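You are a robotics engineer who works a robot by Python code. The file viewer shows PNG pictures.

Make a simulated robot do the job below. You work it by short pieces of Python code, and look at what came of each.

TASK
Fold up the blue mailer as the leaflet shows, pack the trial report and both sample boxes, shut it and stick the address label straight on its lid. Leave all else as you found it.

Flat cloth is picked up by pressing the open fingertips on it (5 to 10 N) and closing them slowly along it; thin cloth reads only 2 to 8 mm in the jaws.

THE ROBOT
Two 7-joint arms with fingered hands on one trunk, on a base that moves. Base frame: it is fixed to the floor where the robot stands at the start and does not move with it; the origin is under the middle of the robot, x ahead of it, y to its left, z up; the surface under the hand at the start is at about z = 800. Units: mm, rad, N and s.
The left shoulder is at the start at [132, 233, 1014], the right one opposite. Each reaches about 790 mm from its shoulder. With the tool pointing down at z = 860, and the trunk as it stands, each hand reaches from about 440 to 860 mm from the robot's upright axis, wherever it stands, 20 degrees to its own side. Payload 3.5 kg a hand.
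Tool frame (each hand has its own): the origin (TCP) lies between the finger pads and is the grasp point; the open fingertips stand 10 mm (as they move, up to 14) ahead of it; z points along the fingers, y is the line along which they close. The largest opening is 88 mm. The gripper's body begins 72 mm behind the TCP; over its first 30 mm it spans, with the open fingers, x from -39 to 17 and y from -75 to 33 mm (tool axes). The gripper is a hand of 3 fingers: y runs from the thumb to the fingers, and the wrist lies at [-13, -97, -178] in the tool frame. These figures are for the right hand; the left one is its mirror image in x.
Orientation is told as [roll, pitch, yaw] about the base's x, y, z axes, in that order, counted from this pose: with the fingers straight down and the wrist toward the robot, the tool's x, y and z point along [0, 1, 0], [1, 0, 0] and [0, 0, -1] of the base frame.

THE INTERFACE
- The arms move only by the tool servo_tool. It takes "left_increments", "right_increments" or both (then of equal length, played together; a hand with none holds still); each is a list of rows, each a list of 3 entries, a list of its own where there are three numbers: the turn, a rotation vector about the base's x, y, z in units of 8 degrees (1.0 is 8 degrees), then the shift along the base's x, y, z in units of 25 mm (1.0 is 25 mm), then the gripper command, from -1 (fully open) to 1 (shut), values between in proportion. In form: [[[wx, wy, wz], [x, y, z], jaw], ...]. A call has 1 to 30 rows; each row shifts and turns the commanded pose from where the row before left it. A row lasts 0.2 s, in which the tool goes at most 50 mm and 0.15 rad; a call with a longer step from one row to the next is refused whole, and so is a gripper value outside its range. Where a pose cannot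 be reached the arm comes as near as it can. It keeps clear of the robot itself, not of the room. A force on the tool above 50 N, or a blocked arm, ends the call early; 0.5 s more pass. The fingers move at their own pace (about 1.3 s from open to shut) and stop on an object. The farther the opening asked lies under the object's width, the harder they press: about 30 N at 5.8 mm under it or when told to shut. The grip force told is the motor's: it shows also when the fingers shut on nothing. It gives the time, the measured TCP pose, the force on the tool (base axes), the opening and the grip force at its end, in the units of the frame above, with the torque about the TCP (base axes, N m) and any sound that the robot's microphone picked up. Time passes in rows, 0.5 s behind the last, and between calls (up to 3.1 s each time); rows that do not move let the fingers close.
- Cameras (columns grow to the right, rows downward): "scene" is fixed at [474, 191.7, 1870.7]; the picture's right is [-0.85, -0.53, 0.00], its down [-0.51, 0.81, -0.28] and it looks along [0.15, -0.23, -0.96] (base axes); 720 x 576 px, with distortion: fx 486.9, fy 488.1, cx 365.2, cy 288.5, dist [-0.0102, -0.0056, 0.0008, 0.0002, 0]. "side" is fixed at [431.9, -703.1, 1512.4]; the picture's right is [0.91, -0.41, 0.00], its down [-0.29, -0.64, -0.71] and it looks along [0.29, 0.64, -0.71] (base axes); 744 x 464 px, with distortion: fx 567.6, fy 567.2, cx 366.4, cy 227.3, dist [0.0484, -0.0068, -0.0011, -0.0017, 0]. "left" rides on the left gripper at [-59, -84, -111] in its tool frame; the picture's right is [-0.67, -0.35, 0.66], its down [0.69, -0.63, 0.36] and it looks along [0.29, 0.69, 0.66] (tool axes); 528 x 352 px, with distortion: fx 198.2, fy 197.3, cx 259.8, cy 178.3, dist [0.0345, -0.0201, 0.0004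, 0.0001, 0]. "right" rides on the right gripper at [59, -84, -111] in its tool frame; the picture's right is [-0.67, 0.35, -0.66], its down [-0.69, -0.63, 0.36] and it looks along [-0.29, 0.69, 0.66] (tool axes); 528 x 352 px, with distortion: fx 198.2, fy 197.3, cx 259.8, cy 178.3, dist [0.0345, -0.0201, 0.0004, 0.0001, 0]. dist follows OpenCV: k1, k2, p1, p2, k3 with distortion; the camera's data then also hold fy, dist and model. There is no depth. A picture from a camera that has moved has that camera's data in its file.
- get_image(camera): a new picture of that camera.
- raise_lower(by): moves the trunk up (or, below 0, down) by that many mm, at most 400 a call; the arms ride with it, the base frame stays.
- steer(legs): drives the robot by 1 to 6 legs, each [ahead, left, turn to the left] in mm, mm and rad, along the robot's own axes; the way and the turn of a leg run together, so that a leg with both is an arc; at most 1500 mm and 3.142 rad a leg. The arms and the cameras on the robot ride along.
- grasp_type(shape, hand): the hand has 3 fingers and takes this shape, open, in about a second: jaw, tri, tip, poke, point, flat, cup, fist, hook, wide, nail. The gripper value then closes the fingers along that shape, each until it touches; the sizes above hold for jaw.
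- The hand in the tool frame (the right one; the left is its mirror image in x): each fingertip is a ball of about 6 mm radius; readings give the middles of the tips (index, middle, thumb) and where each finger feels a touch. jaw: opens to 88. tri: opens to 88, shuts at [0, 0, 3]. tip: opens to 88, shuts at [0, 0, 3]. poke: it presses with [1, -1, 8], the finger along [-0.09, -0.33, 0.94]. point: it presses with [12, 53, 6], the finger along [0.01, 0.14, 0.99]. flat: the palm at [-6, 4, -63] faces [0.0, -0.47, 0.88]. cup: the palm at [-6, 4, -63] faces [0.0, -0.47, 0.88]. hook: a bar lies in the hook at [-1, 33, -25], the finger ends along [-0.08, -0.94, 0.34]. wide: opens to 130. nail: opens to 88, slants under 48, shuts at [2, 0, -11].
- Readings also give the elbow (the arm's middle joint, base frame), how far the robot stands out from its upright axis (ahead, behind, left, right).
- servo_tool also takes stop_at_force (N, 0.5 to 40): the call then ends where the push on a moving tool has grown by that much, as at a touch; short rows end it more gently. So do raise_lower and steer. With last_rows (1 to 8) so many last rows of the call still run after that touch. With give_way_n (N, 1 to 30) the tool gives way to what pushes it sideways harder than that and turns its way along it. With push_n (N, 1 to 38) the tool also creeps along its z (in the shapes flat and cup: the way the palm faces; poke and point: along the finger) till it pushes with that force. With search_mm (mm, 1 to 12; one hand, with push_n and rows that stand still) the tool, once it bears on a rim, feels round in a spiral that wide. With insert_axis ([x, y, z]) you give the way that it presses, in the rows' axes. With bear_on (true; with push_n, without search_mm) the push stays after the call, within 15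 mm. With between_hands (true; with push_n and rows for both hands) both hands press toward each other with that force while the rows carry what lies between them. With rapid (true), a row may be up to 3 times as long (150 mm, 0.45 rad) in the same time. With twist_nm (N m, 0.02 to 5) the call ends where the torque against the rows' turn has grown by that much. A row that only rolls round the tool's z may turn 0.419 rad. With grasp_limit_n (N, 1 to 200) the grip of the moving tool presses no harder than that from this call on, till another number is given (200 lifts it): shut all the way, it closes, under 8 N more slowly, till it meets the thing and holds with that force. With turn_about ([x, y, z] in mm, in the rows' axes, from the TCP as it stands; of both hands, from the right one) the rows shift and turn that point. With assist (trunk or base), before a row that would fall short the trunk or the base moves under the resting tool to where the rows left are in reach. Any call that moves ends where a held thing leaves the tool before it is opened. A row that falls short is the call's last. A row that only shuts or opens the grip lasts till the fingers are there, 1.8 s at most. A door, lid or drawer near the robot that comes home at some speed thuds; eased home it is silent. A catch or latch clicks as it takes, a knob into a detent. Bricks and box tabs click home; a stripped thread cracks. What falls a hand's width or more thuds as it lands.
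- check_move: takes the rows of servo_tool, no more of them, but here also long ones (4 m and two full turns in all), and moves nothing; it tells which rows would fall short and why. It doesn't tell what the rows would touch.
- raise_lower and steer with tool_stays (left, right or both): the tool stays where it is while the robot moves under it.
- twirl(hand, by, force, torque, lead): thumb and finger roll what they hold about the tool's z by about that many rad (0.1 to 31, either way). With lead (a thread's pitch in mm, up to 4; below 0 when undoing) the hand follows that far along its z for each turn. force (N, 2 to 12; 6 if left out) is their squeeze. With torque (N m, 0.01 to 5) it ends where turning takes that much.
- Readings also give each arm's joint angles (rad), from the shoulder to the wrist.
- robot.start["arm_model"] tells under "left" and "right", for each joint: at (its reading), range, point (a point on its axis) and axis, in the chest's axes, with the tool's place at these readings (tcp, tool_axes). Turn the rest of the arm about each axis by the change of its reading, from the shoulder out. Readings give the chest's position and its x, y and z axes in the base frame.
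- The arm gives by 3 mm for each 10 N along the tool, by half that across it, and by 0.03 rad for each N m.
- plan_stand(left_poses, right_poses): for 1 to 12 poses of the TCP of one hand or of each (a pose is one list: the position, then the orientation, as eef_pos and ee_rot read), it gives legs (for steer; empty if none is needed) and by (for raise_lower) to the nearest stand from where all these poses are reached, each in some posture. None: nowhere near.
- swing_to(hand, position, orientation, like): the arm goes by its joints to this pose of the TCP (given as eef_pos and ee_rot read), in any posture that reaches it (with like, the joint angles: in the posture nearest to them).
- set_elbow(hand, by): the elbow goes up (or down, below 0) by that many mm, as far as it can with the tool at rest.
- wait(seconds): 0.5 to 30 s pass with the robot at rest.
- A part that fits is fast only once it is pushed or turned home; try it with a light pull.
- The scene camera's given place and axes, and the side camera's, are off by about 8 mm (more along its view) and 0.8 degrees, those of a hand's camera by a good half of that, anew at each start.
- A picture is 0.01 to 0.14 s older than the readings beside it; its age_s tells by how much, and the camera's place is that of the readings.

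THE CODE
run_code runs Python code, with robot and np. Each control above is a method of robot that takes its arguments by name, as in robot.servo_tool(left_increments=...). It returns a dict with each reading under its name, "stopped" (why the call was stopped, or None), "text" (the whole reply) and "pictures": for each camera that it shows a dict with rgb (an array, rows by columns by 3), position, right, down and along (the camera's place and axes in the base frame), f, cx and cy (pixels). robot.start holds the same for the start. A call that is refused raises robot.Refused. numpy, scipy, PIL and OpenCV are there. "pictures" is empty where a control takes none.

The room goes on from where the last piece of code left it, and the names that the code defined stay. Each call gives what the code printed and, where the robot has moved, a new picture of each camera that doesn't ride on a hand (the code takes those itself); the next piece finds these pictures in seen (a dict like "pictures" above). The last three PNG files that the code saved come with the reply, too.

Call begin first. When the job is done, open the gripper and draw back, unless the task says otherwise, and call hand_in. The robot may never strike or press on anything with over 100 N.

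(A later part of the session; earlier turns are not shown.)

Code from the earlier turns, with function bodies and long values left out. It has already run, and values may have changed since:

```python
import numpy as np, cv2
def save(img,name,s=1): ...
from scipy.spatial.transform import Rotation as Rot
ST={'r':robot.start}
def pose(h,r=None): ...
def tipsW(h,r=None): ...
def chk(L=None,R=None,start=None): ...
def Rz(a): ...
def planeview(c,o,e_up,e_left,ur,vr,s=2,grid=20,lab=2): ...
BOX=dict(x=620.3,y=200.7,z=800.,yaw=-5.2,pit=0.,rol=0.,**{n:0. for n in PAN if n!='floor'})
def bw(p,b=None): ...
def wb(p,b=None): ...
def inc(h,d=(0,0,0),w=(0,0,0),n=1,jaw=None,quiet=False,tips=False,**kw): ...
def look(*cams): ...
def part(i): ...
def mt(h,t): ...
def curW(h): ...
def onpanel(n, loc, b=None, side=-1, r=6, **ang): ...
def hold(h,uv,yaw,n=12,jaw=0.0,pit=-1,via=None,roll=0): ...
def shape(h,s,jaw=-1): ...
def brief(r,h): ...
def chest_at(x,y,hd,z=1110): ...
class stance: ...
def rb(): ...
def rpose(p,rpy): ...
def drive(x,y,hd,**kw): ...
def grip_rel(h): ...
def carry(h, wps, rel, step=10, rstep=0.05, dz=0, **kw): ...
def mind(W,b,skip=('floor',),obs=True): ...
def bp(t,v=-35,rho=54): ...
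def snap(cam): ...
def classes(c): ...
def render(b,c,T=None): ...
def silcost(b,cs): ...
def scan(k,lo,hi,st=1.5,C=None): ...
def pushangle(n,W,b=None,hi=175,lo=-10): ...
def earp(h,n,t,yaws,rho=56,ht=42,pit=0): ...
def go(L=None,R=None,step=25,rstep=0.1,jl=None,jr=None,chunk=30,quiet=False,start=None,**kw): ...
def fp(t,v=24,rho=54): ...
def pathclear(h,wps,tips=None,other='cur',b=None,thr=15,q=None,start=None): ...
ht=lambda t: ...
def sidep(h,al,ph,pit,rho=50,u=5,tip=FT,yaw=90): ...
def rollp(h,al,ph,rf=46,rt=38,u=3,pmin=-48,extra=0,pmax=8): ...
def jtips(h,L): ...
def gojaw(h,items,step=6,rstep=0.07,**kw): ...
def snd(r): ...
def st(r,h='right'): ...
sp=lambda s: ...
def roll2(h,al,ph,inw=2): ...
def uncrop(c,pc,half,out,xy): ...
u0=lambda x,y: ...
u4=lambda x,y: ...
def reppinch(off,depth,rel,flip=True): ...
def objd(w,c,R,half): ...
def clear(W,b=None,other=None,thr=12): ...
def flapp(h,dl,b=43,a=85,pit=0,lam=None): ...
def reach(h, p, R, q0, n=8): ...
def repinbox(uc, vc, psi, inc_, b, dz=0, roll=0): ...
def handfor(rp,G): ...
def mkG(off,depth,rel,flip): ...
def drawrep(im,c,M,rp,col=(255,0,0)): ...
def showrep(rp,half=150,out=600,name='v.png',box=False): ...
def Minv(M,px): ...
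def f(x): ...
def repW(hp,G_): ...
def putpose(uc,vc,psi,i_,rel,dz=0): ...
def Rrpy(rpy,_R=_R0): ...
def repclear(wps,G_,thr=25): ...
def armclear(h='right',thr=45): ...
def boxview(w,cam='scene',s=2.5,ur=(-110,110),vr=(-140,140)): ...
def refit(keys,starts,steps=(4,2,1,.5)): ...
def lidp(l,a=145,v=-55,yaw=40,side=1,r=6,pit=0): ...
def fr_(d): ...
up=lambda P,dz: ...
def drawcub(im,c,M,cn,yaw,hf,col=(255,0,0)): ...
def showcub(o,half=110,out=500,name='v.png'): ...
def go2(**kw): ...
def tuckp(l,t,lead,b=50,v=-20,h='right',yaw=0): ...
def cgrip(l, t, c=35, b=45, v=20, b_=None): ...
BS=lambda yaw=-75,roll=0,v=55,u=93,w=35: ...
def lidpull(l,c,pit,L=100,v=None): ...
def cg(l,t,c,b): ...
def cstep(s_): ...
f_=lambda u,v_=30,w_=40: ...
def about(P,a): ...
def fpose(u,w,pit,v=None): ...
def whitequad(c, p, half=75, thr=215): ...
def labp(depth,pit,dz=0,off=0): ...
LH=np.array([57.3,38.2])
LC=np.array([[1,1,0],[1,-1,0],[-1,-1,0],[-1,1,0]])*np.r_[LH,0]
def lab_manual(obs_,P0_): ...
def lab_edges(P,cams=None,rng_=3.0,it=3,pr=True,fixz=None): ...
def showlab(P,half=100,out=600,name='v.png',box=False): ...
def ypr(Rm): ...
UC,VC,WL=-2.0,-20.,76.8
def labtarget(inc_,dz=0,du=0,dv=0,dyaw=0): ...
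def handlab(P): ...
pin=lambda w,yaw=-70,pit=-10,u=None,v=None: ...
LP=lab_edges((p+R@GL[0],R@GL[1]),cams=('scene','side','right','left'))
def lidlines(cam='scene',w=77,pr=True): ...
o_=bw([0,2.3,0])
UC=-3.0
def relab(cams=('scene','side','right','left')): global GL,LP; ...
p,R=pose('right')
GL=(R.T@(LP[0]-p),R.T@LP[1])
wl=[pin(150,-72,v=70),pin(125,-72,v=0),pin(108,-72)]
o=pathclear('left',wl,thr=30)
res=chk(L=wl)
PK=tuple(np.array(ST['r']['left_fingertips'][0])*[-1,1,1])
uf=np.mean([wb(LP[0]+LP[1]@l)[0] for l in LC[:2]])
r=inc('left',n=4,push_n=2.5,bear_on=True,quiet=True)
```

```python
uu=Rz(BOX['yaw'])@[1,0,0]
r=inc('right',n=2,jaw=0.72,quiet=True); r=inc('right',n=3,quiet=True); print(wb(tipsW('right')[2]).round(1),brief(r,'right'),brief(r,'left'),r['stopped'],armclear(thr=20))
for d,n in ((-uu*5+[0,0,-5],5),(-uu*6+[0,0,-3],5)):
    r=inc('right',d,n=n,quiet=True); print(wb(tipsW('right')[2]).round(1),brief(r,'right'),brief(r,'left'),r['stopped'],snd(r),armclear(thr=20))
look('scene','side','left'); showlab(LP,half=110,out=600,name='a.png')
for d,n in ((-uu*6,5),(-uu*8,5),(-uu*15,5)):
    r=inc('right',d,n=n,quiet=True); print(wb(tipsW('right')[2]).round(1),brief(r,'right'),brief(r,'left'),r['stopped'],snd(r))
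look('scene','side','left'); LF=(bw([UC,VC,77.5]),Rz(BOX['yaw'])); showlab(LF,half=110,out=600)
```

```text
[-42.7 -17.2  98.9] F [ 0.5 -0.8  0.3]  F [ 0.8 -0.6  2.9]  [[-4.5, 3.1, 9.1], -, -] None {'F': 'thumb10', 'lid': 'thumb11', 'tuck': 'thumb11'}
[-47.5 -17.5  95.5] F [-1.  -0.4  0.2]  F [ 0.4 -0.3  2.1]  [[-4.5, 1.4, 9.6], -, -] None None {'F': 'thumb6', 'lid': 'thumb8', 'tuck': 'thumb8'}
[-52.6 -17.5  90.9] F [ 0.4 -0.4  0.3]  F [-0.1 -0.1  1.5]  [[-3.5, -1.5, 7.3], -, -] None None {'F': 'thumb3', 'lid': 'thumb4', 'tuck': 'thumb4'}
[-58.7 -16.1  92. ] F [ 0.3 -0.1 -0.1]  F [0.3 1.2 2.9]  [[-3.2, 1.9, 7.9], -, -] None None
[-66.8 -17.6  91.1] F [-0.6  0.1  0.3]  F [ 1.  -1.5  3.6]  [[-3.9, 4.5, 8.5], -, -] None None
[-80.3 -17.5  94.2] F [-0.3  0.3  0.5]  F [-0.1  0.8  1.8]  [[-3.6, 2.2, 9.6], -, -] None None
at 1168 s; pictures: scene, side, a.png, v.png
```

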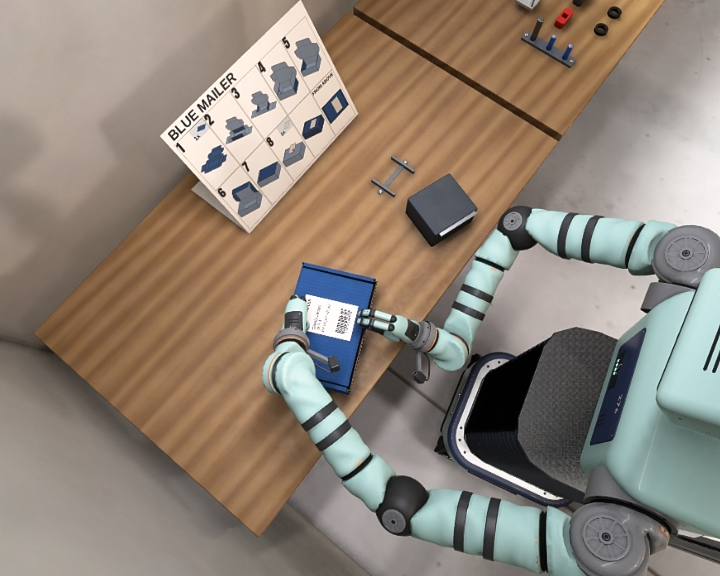

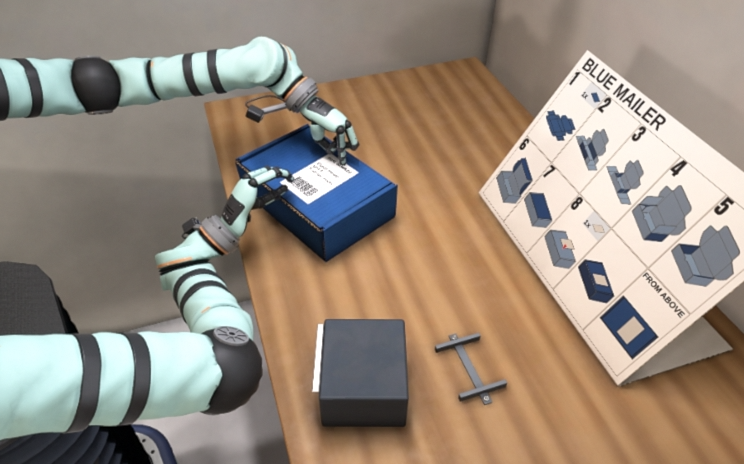

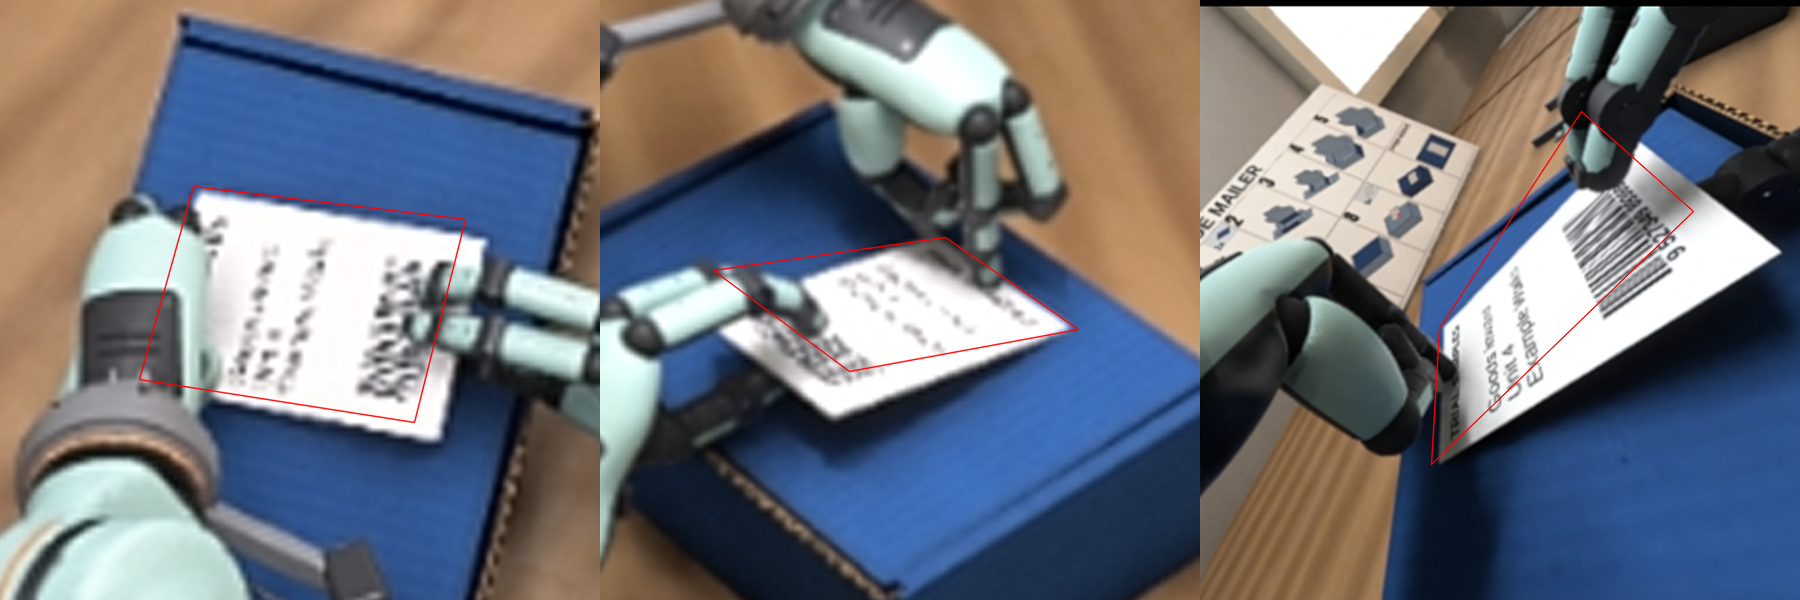

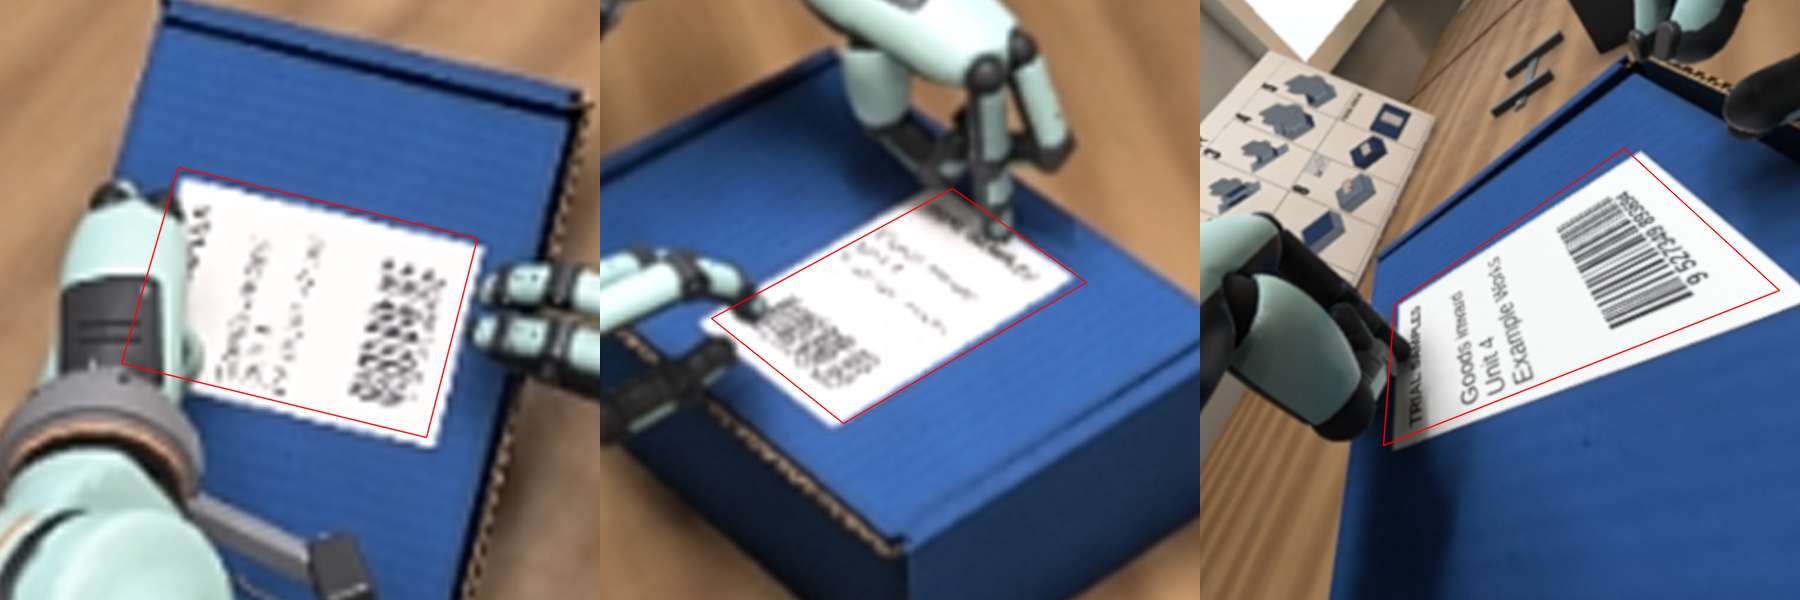

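```python
p,R=pose('right'); r=go2(R=(p-uu*20+[0,0,60],R),step=15)
r=go(R=(np.array([560,-170,1020.]),(0,-30,15)),step=20)
r=go2(L=pin(125,-72,-18,u=46),step=6)
r=go(L=pin(150,-72,-10,u=40,v=130),step=20,chunk=6)
look('scene','side','left')
LF=lab_edges((bw([UC-2,VC+2.5,77.5]),Rz(BOX['yaw'])),cams=('scene','side'),fixz=1); print(wb(LF[0]).round(1),ypr(Rz(-BOX['yaw'])@LF[1]))
lidlines('scene'); save(np.hstack([boxview(77,s=3),boxview(77,'side',s=3)]),'a.png')
```

```text
R [575.8   6.8 968.3] [ 24.9 -76.9  -7.5] F [-0.6 -1.   0.4] w 13.5 g 0.0 elb [ 431. -333.  980.] 
  > left_touch: [[-3.1, 4.6, 10.4], -, -]
R [ 558.7 -168.9 1019.3] [ -0.2 -30.   15.1] F [0.1 0.4 0.2] w 13.5 g 0.1 elb [ 401. -514. 1120.] 
  > left_touch: [[-5.0, -4.6, 6.4], -, -]
L [716.4  55.8 926.2] [ -0.1 -17.9 -52.7] F [0.2 0.2 0.6] w 0.0 g 0.1 elb [ 360.  261. 1029.] gap 290
L [659.5 195.4 952.7] [  0.1 -10.5 -52.9] F [-0.1  0.5  0.4] w 0.0 g 0.1 elb [ 311.  345. 1048.] gap 208
edges {'scene': 88, 'side': 76, 'left': 0} rms 0.4 size [114.8  76.8]
[ -6.2 -16.6  77.5] [ 0.3 -2.1  0.7]
scene {'left gap': (-1.42, 112.1, 1.52), 'right gap': (-0.22, -112.6, 0.1), 'back': (-0.03, 77.0, 0.31)}
at 1177 s; pictures: scene, side, a.png
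```

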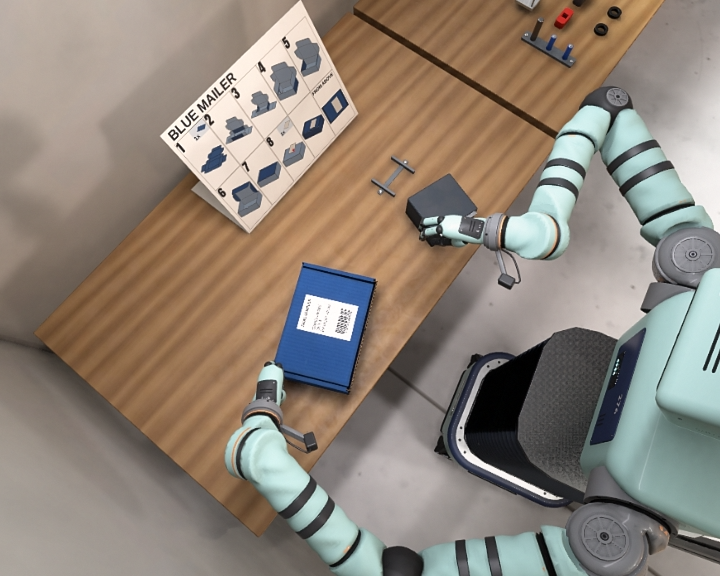

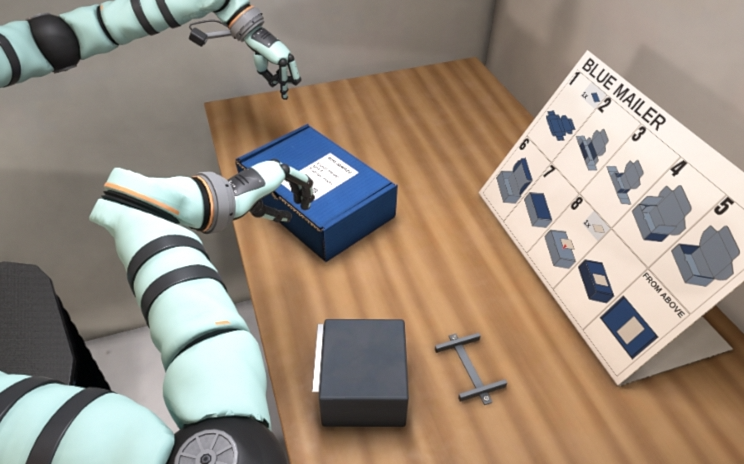

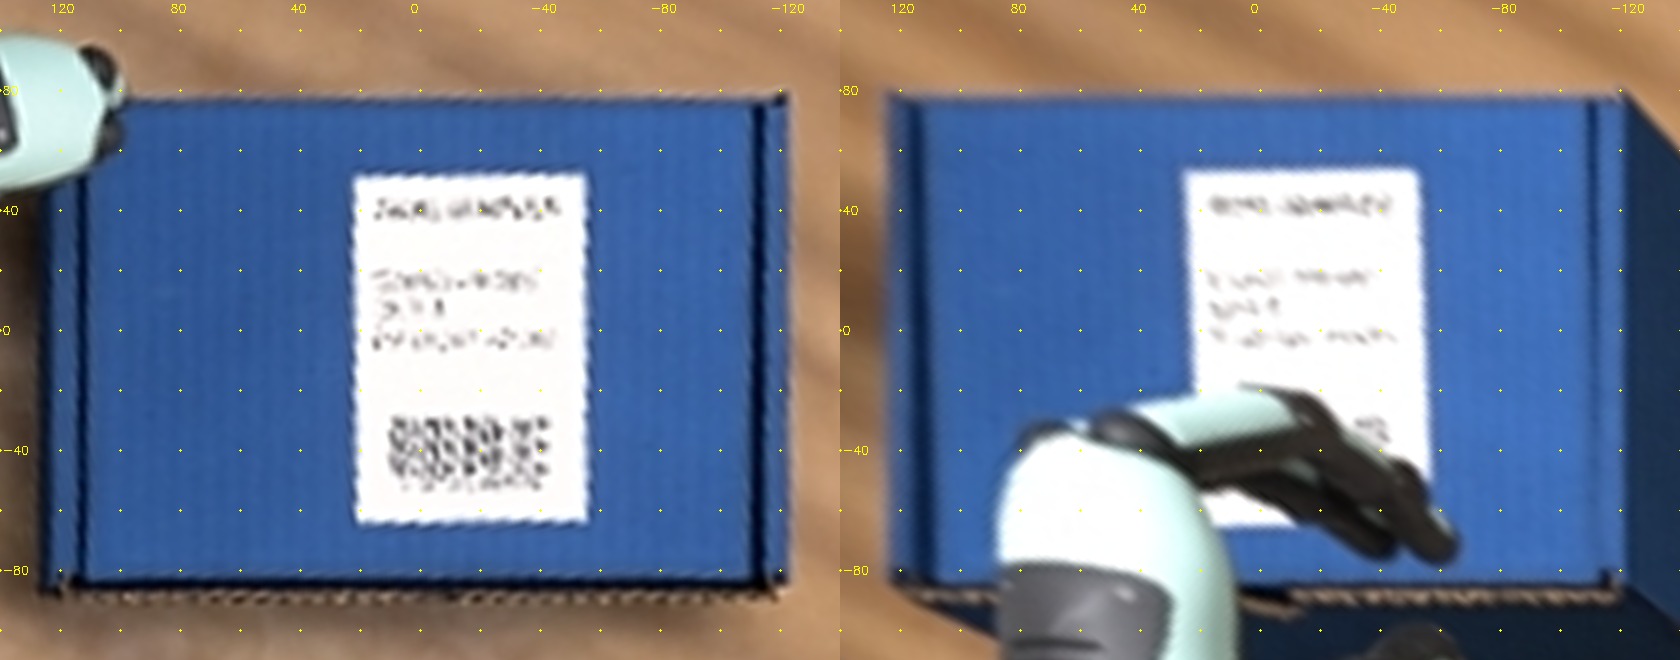

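```python
print(BOX)
print(pose('left'), pose('right'))
```

```text
{'x': np.float64(664.2369760539673), 'y': np.float64(57.8697452518166), 'z': 800.0, 'yaw': 19.1, 'pit': 0.0, 'rol': 0.0, 'F': 85, 'B': 92, 'lid': 88.5, 'tuck': 86, 'eFl': 89.5, 'eBl': 90.0, 'Sl': 89, 'Pl': 90, 'Il': 90, 'Dl': 92.5, 'eFr': 88.5, 'eBr': 90.0, 'Sr': 90.5, 'Pr': 90, 'Ir': 90, 'Dr': 92}
(array([659.5, 195.4, 952.7]), array([[ 0.79719309,  0.59324454,  0.11200039],
       [ 0.60372122, -0.78395489, -0.14469078],
       [ 0.00196624,  0.18296351, -0.98311774]])) (array([ 559.4, -167.6, 1020. ]), array([[-0.25755961,  0.83605281,  0.48443653],
       [ 0.96625271,  0.22509586,  0.12524993],
       [-0.00432911,  0.50034743, -0.8658139 ]]))
at 1177 s; pictures: none, as the robot has not moved
```

```python
look('scene','side')
im=boxview(77,s=3)
print(type(im))
save(np.array(im),'a.png')
save(ST['C']['scene']['rgb'],'b.png',1.5)
print(PK, UC, VC, LH)
```

```text
<class 'numpy.ndarray'>
(np.float64(1.5), np.float64(-0.3), np.float64(2.6)) -3.0 -20.0 [57.3 38.2]
at 1177 s; pictures: a.png, b.png
```

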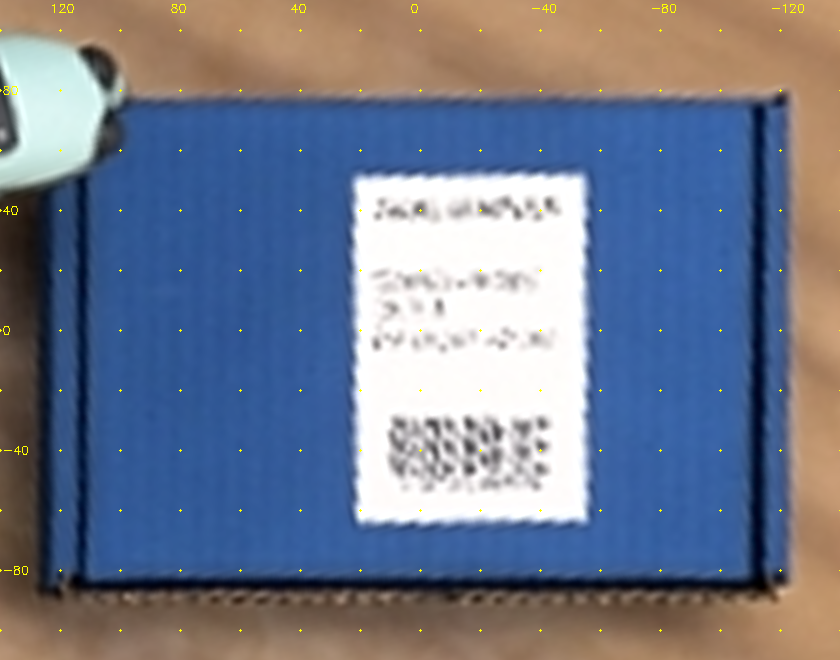

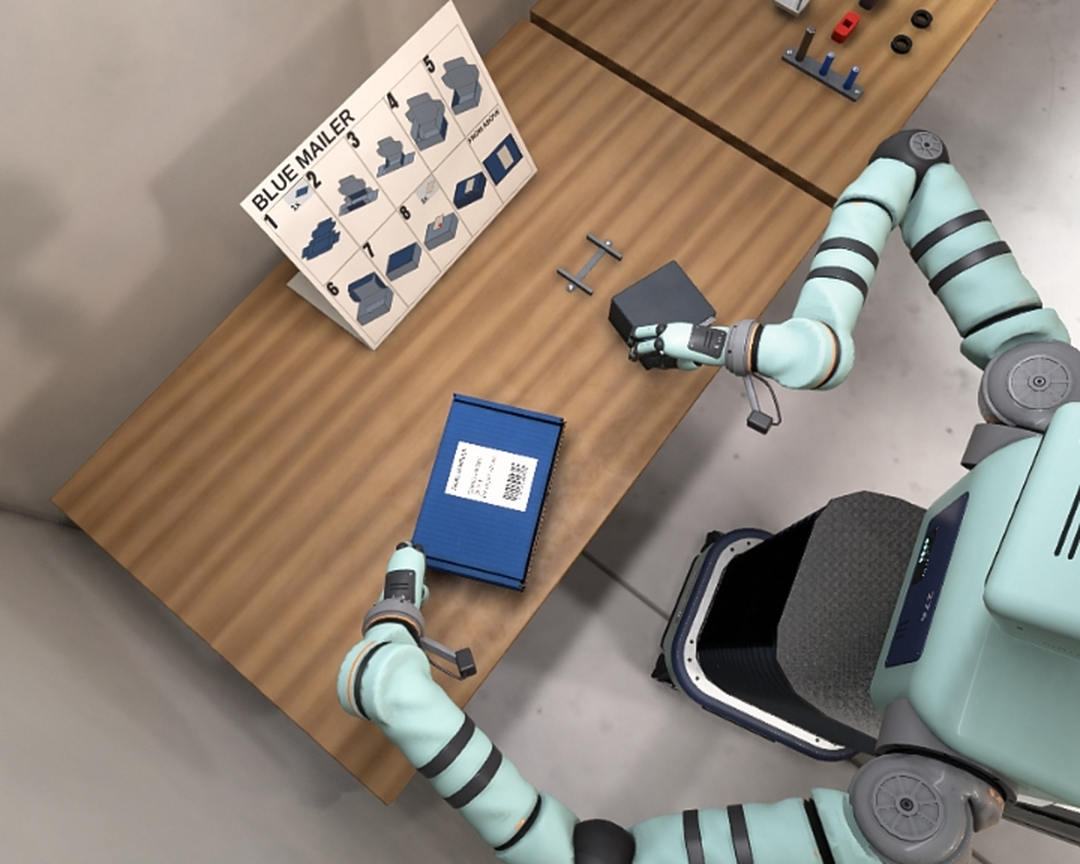

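```python
PTS=[(-6,-17),(38,-17),(38,8),(38,-42),(-6,-42),(-6,8),(-50,8),(-50,-17),(-50,-42)]
wps=[pin(130,-72,-18,u=-6,v=40),pin(100,-72,-18,u=-6,v=-17)]+[pin(84,-72,-18,u=u,v=v) for u,v in PTS]
print(chk(L=wps))
```

```text
every row is in reach
left fingertips at the last pose, as now bent (base frame): [[631.0, 1.0, 884.0], [629.0, 19.0, 923.0], [621.0, 10.0, 920.0]]
{'stopped': None, 'text': 'every row is in reach\nleft fingertips at the last pose, as now bent (base frame): [[631.0, 1.0, 884.0], [629.0, 19.0, 923.0], [621.0, 10.0, 920.0]]', 'every row is in reach': '', 'left fingertips at the last pose, as now bent (base frame)': [[631.0, 1.0, 884.0], [629.0, 19.0, 923.0], [621.0, 10.0, 920.0]], 'pictures': {}}
at 1177 s; pictures: scene, side
```

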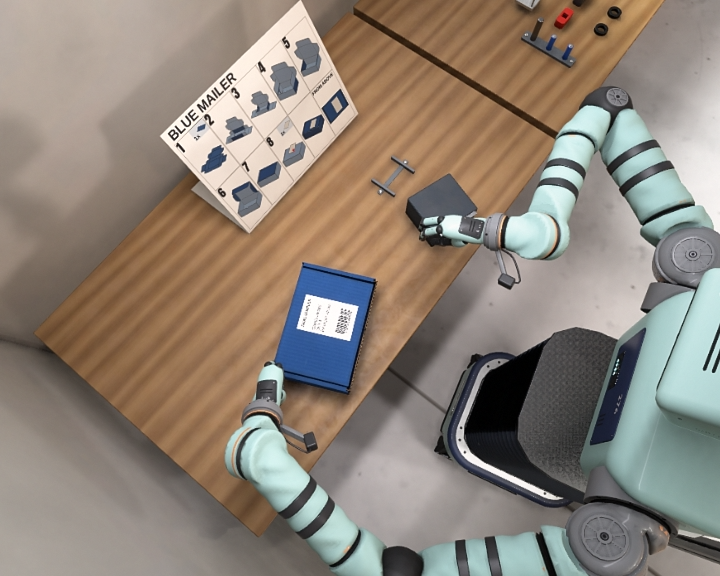

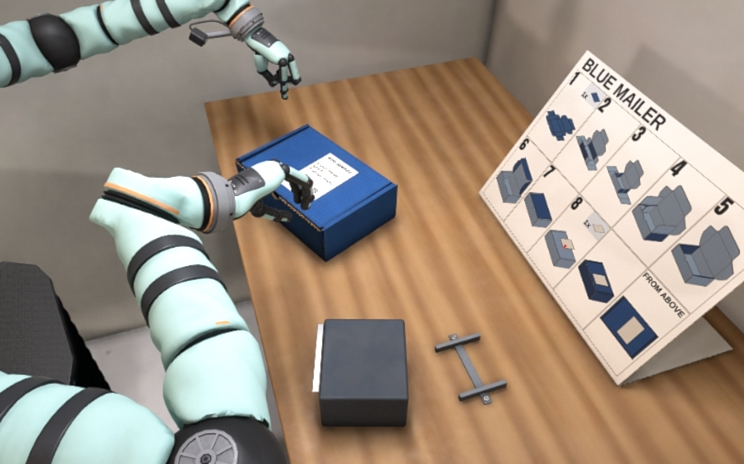

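```python
r=go(L=[pin(130,-72,-18,u=-6,v=40),pin(92,-72,-18,u=-6,v=-17)],step=20)
def tipw():
    return np.round(wb(np.array(ST['r']['left_eef_pos'])+pose('left')[1]@mt('left',PK)),1)
print(tipw(),brief(r,'left'))
r=inc('left',(0,0,-14),n=10,stop_at_force=3,quiet=True); print(r['stopped'],tipw(),brief(r,'left'),snd(r))
```

```text
L [667.1  38.6 893.8] [ -0.1 -17.5 -53.2] F [-0.3  0.2 -0.1] w 0.0 g 0.0 elb [328. 290. 996.] gap 263
[ -4.9 -20.1  91.2] F [-0.2  0.3 -0.1] 
stopped in row 10 (left hand): the force on the tool changed by as much as was asked; the commanded pose now lies on the row's line, as far along as the tool got [ -4.7 -17.1  82. ] F [-0.7  0.  -1. ]  None
at 1182 s; pictures: scene, side
```

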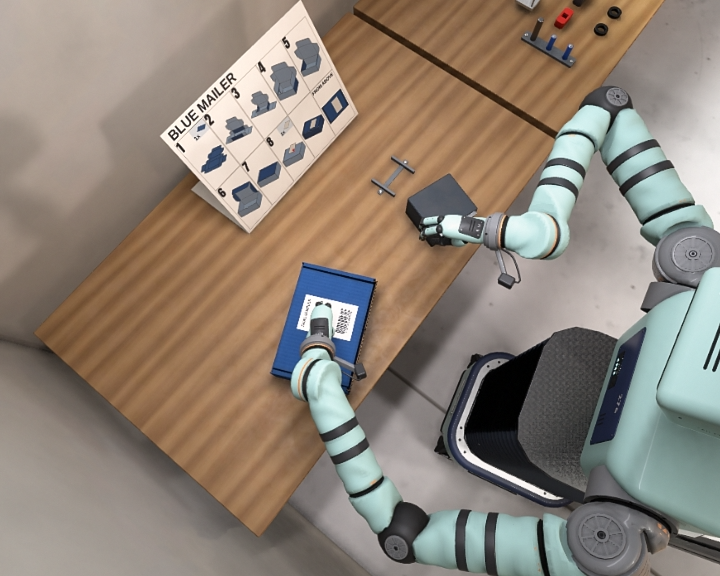

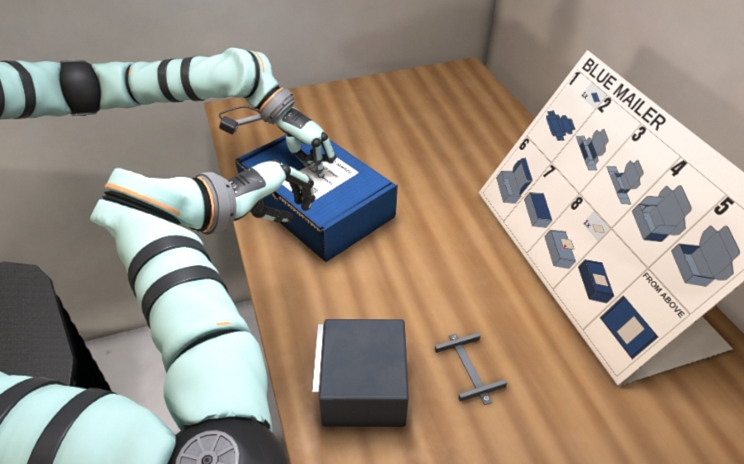

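```python
r=inc('left',(0,0,0),n=12,push_n=8,quiet=True); print(r['stopped'],tipw(),brief(r,'left'),snd(r)); print(r['text'][:1800])
```

```text
None [ -6.7 -18.2  81.4] F [ 0.4 -0.3  8. ]  [[-4.0, 2.6, 8.1], -, -] None
clock: 1185.0
left_eef_pos: [664.8, 39.8, 884.0]
left_ee_rot: [-0.002, -0.31, -0.927]
left_force: [0.5, -0.1, 8.0]
left_mean force: [0.31, 1.18, 7.78]
left_moment: [-0.05, -0.02, 0.02]
left_grip_width: 0.0
left_finger_force: 0.0
left_shape: poke
left_fingertips: [[-2.1, 0.2, 1.7], [6.7, -2.4, -38.8], [-4.9, -2.2, -35.2]]
left_touch: [[-4.0, 2.6, 8.1], -, -]
left_joint angles: [1.115, 0.648, -0.684, 1.323, 1.728, -1.019, -0.241]
left_elbow: [328.9, 291.3, 988.5]
right_eef_pos: [558.5, -169.3, 1019.2]
right_ee_rot: [-0.004, -0.524, 0.263]
right_force: [0.0, -0.3, 0.4]
right_mean force: [0.02, -0.05, 0.06]
right_moment: [0.02, -0.03, 0.0]
right_grip_width: 13.5
right_finger_force: 0.0
right_shape: jaw
right_fingertips: [[5.1, 12.6, 2.8], [-8.8, 12.2, 3.7], [-0.1, -13.4, 2.3]]
right_joint angles: [1.365, 1.197, -1.04, 2.463, 0.976, -1.754, 2.032]
right_elbow: [397.7, -513.5, 1117.5]
left joints allow a turn about the tool's z of: [1.047, -2.793]
trunk travel left (down, up): [-192.0, 263.0]
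robot x, y, heading: [45.5, -103.4, 0.135]
stands out: [665.0, 260.0, 428.0, 517.0]
chest position: [71.6, -100.6, 1112.3]
chest axes: [[0.9736, 0.1342, -0.1847], [-0.1365, 0.9906, 0.0003], [0.183, 0.0249, 0.9828]]
stops so far: 1
at 1185 s; pictures: scene, side
```

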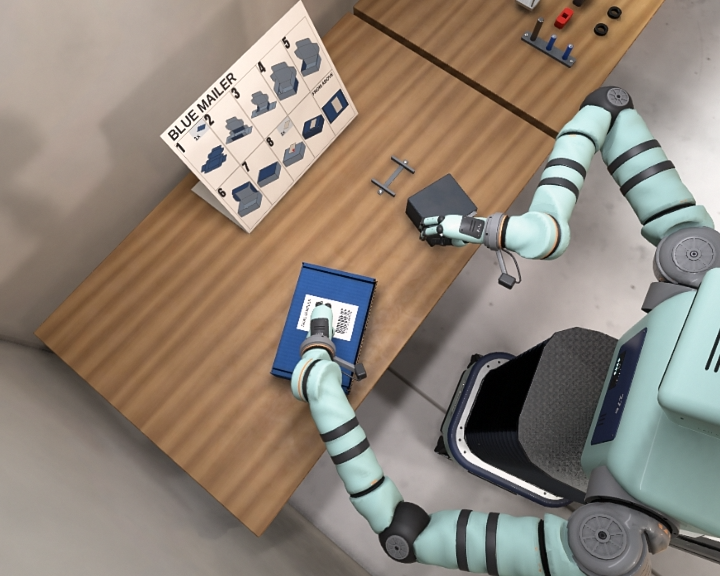

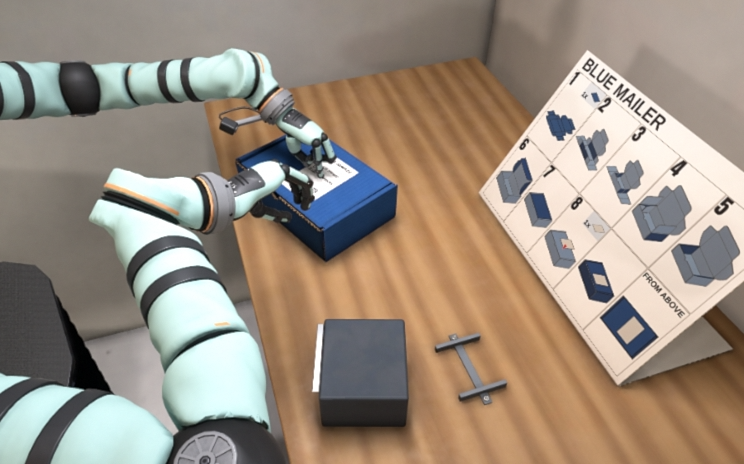

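```python
def press(u,v,N=8,n=8):
    inc('left',(0,0,12),n=2,quiet=True)
    r=go(L=[pin(89,-72,-18,u=u,v=v)],step=15,quiet=True)
    if r['bad']: return False
    inc('left',(0,0,0),n=1,quiet=True)
    r=inc('left',(0,0,-10),n=8,stop_at_force=2,quiet=True); t0=tipw()
    r=inc('left',(0,0,0),n=n,push_n=N,quiet=True); print((u,v),t0,'->',tipw(),brief(r,'left'),r['stopped'],snd(r))
    return tipw()[2]>76 and not r['stopped']
for u,v in [(38,-17),(40,10),(40,-44),(-6,-44)]:
    if not press(u,v): print('stop'); break
inc('left',(0,0,15),n=2,quiet=True)
```

```text
(38, -17) [ 37.9 -16.5  82.6] -> [ 38.9 -17.5  81.7] F [1.9 0.5 9.1]  [[-4.3, 2.6, 8.5], -, -] None None
(40, 10) [39.3  9.3 82.8] -> [38.4  7.4 81.3] F [-2.8 -0.6  9.5]  [[-4.3, 3.9, 9.5], -, -] None None
(40, -44) [ 40.  -42.8  82.3] -> [ 39.9 -42.6  81.9] F [ 0.7 -1.3  7.5]  [[-3.8, 3.9, 9.1], -, -] None None
(-6, -44) [ -6.2 -44.5  81.9] -> [ -6.2 -45.1  81.6] F [ 0.9 -0.3  8.4]  [[-3.8, 2.5, 8.2], -, -] None None
at 1211 s; pictures: scene, side
```

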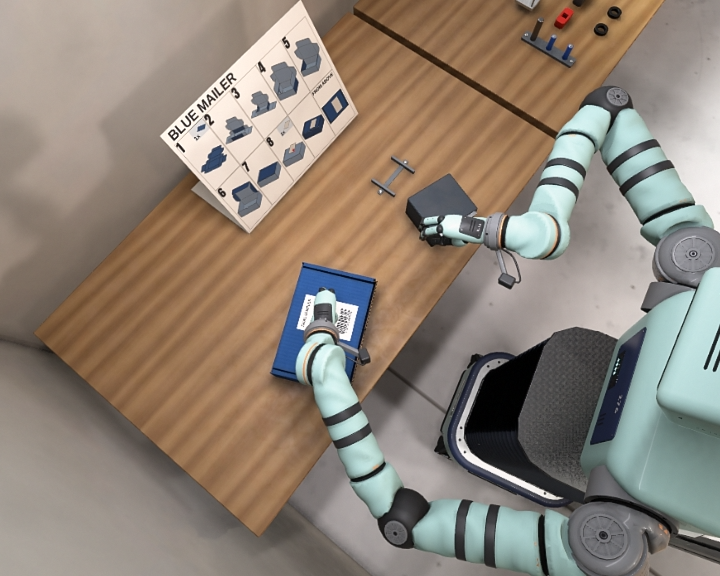

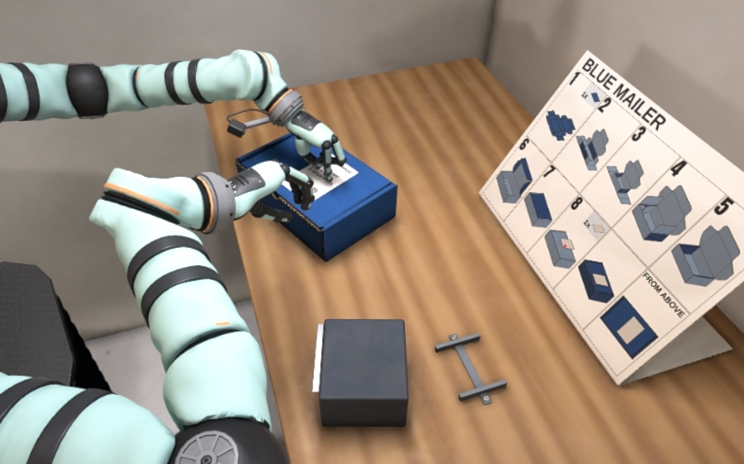

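```python
for u,v in [(-6,10),(-52,10),(-52,-17),(-52,-44),(-29,-30),(-29,-3),(17,-3),(17,-30)]:
    if not press(u,v): print('stop'); break
inc('left',(0,0,25),n=2,quiet=True)
r=go(L=[pin(130,-72,-18,u=-6,v=40),pin(150,-72,-14,u=-10,v=150)],step=20)
look('scene','side'); save(np.array(boxview(77,s=3)),'a.png')
P=lab_edges((bw([-6,-17,77.5]),Rz(BOX['yaw'])),cams=('scene','side'),fixz=1)
print(wb(P[0]).round(1),Rot.from_matrix(P[1]).as_euler('xyz',degrees=True).round(2))
print(lidlines('scene'))
```

```text
(-6, 10) [-4.3  9.6 80.7] -> [-4.6  9.7 80.4] F [1.3 0.9 8.1]  [[-4.0, 2.9, 8.6], -, -] None None
(-52, 10) [-52.4   9.7  79.3] -> [-52.2   9.6  79. ] F [-2.   0.6  8.8]  [[-3.8, 2.5, 8.8], -, -] None None
(-52, -17) [-52.2 -17.1  80.3] -> [-51.5 -15.7  79. ] F [0.9 1.8 8.4]  [[-4.4, 4.2, 8.5], -, -] None None
(-52, -44) [-52.1 -44.2  80.1] -> [-53.3 -44.6  79.3] F [-0.8  0.5  9.6]  [[-3.8, 3.3, 7.4], -, -] None None
(-29, -30) [-29.8 -30.5  80.4] -> [-30.1 -30.7  79.9] F [-2.5  1.7  8.1]  [[-4.0, 2.4, 9.0], -, -] None None
(-29, -3) [-28.7  -1.5  80.1] -> [-28.5  -1.3  79.6] F [-1.3 -1.1  8.1]  [[-4.1, 3.1, 8.7], -, -] None None
(17, -3) [15.7 -4.6 82.6] -> [16.1 -4.6 82.4] F [-1.6 -0.3  8.9]  [[-3.8, 3.3, 9.5], -, -] None None
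(17, -30) [ 15.9 -30.4  81.6] -> [ 16.5 -29.6  82.2] F [ 1.2 -0.3  8.6]  [[-4.4, 3.4, 7.9], -, -] None None
L [606.6 197.9 952.7] [ -0.1 -14.  -53. ] F [ 0.3  0.5 -0.2] w 0.0 g 0.0 elb [ 259.  381. 1033.] gap 175
edges {'scene': 88, 'side': 74} rms 0.38 size [114.8  76.8]
[ -6.2 -16.7  77.5] [ 0.35 -2.12 19.82]
scene {'left gap': (0.03, 112.6, 0.13), 'right gap': (-0.22, -112.6, 0.11), 'back': (0.03, 76.9, 0.09)}
{'left gap': (np.float64(0.03), np.float64(112.6), np.float64(0.13)), 'right gap': (np.float64(-0.22), np.float64(-112.6), np.float64(0.11)), 'back': (np.float64(0.03), np.float64(76.9), np.float64(0.09))}
at 1265 s; pictures: scene, side, a.png
```

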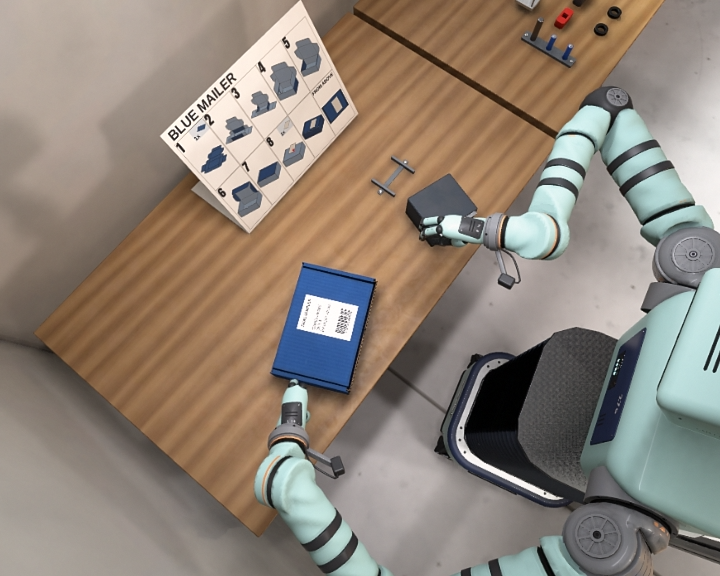

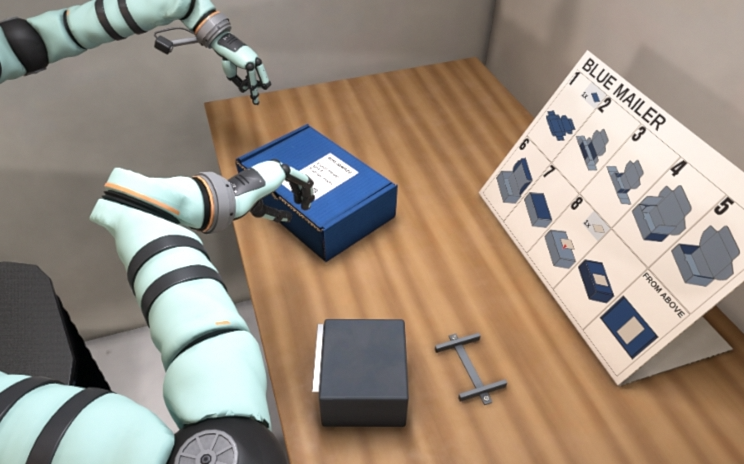

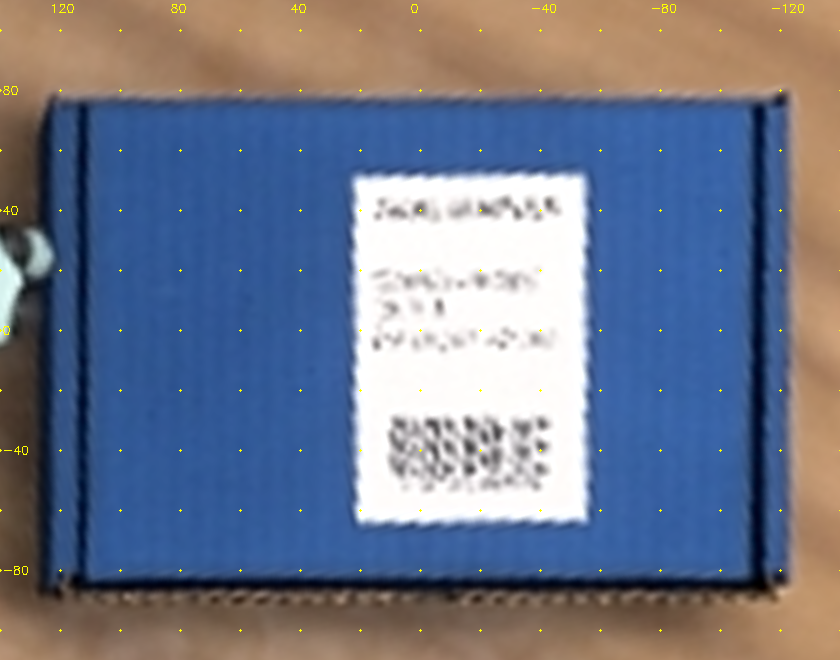

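```python
look('left','right','side')
save(ST['C']['left']['rgb'],'a.png',2); save(ST['C']['right']['rgb'],'b.png',2)
save(ST['C']['side']['rgb'][100:450,200:530].copy(),'c.png',3)
```

```text
at 1265 s; pictures: a.png, b.png, c.png
```

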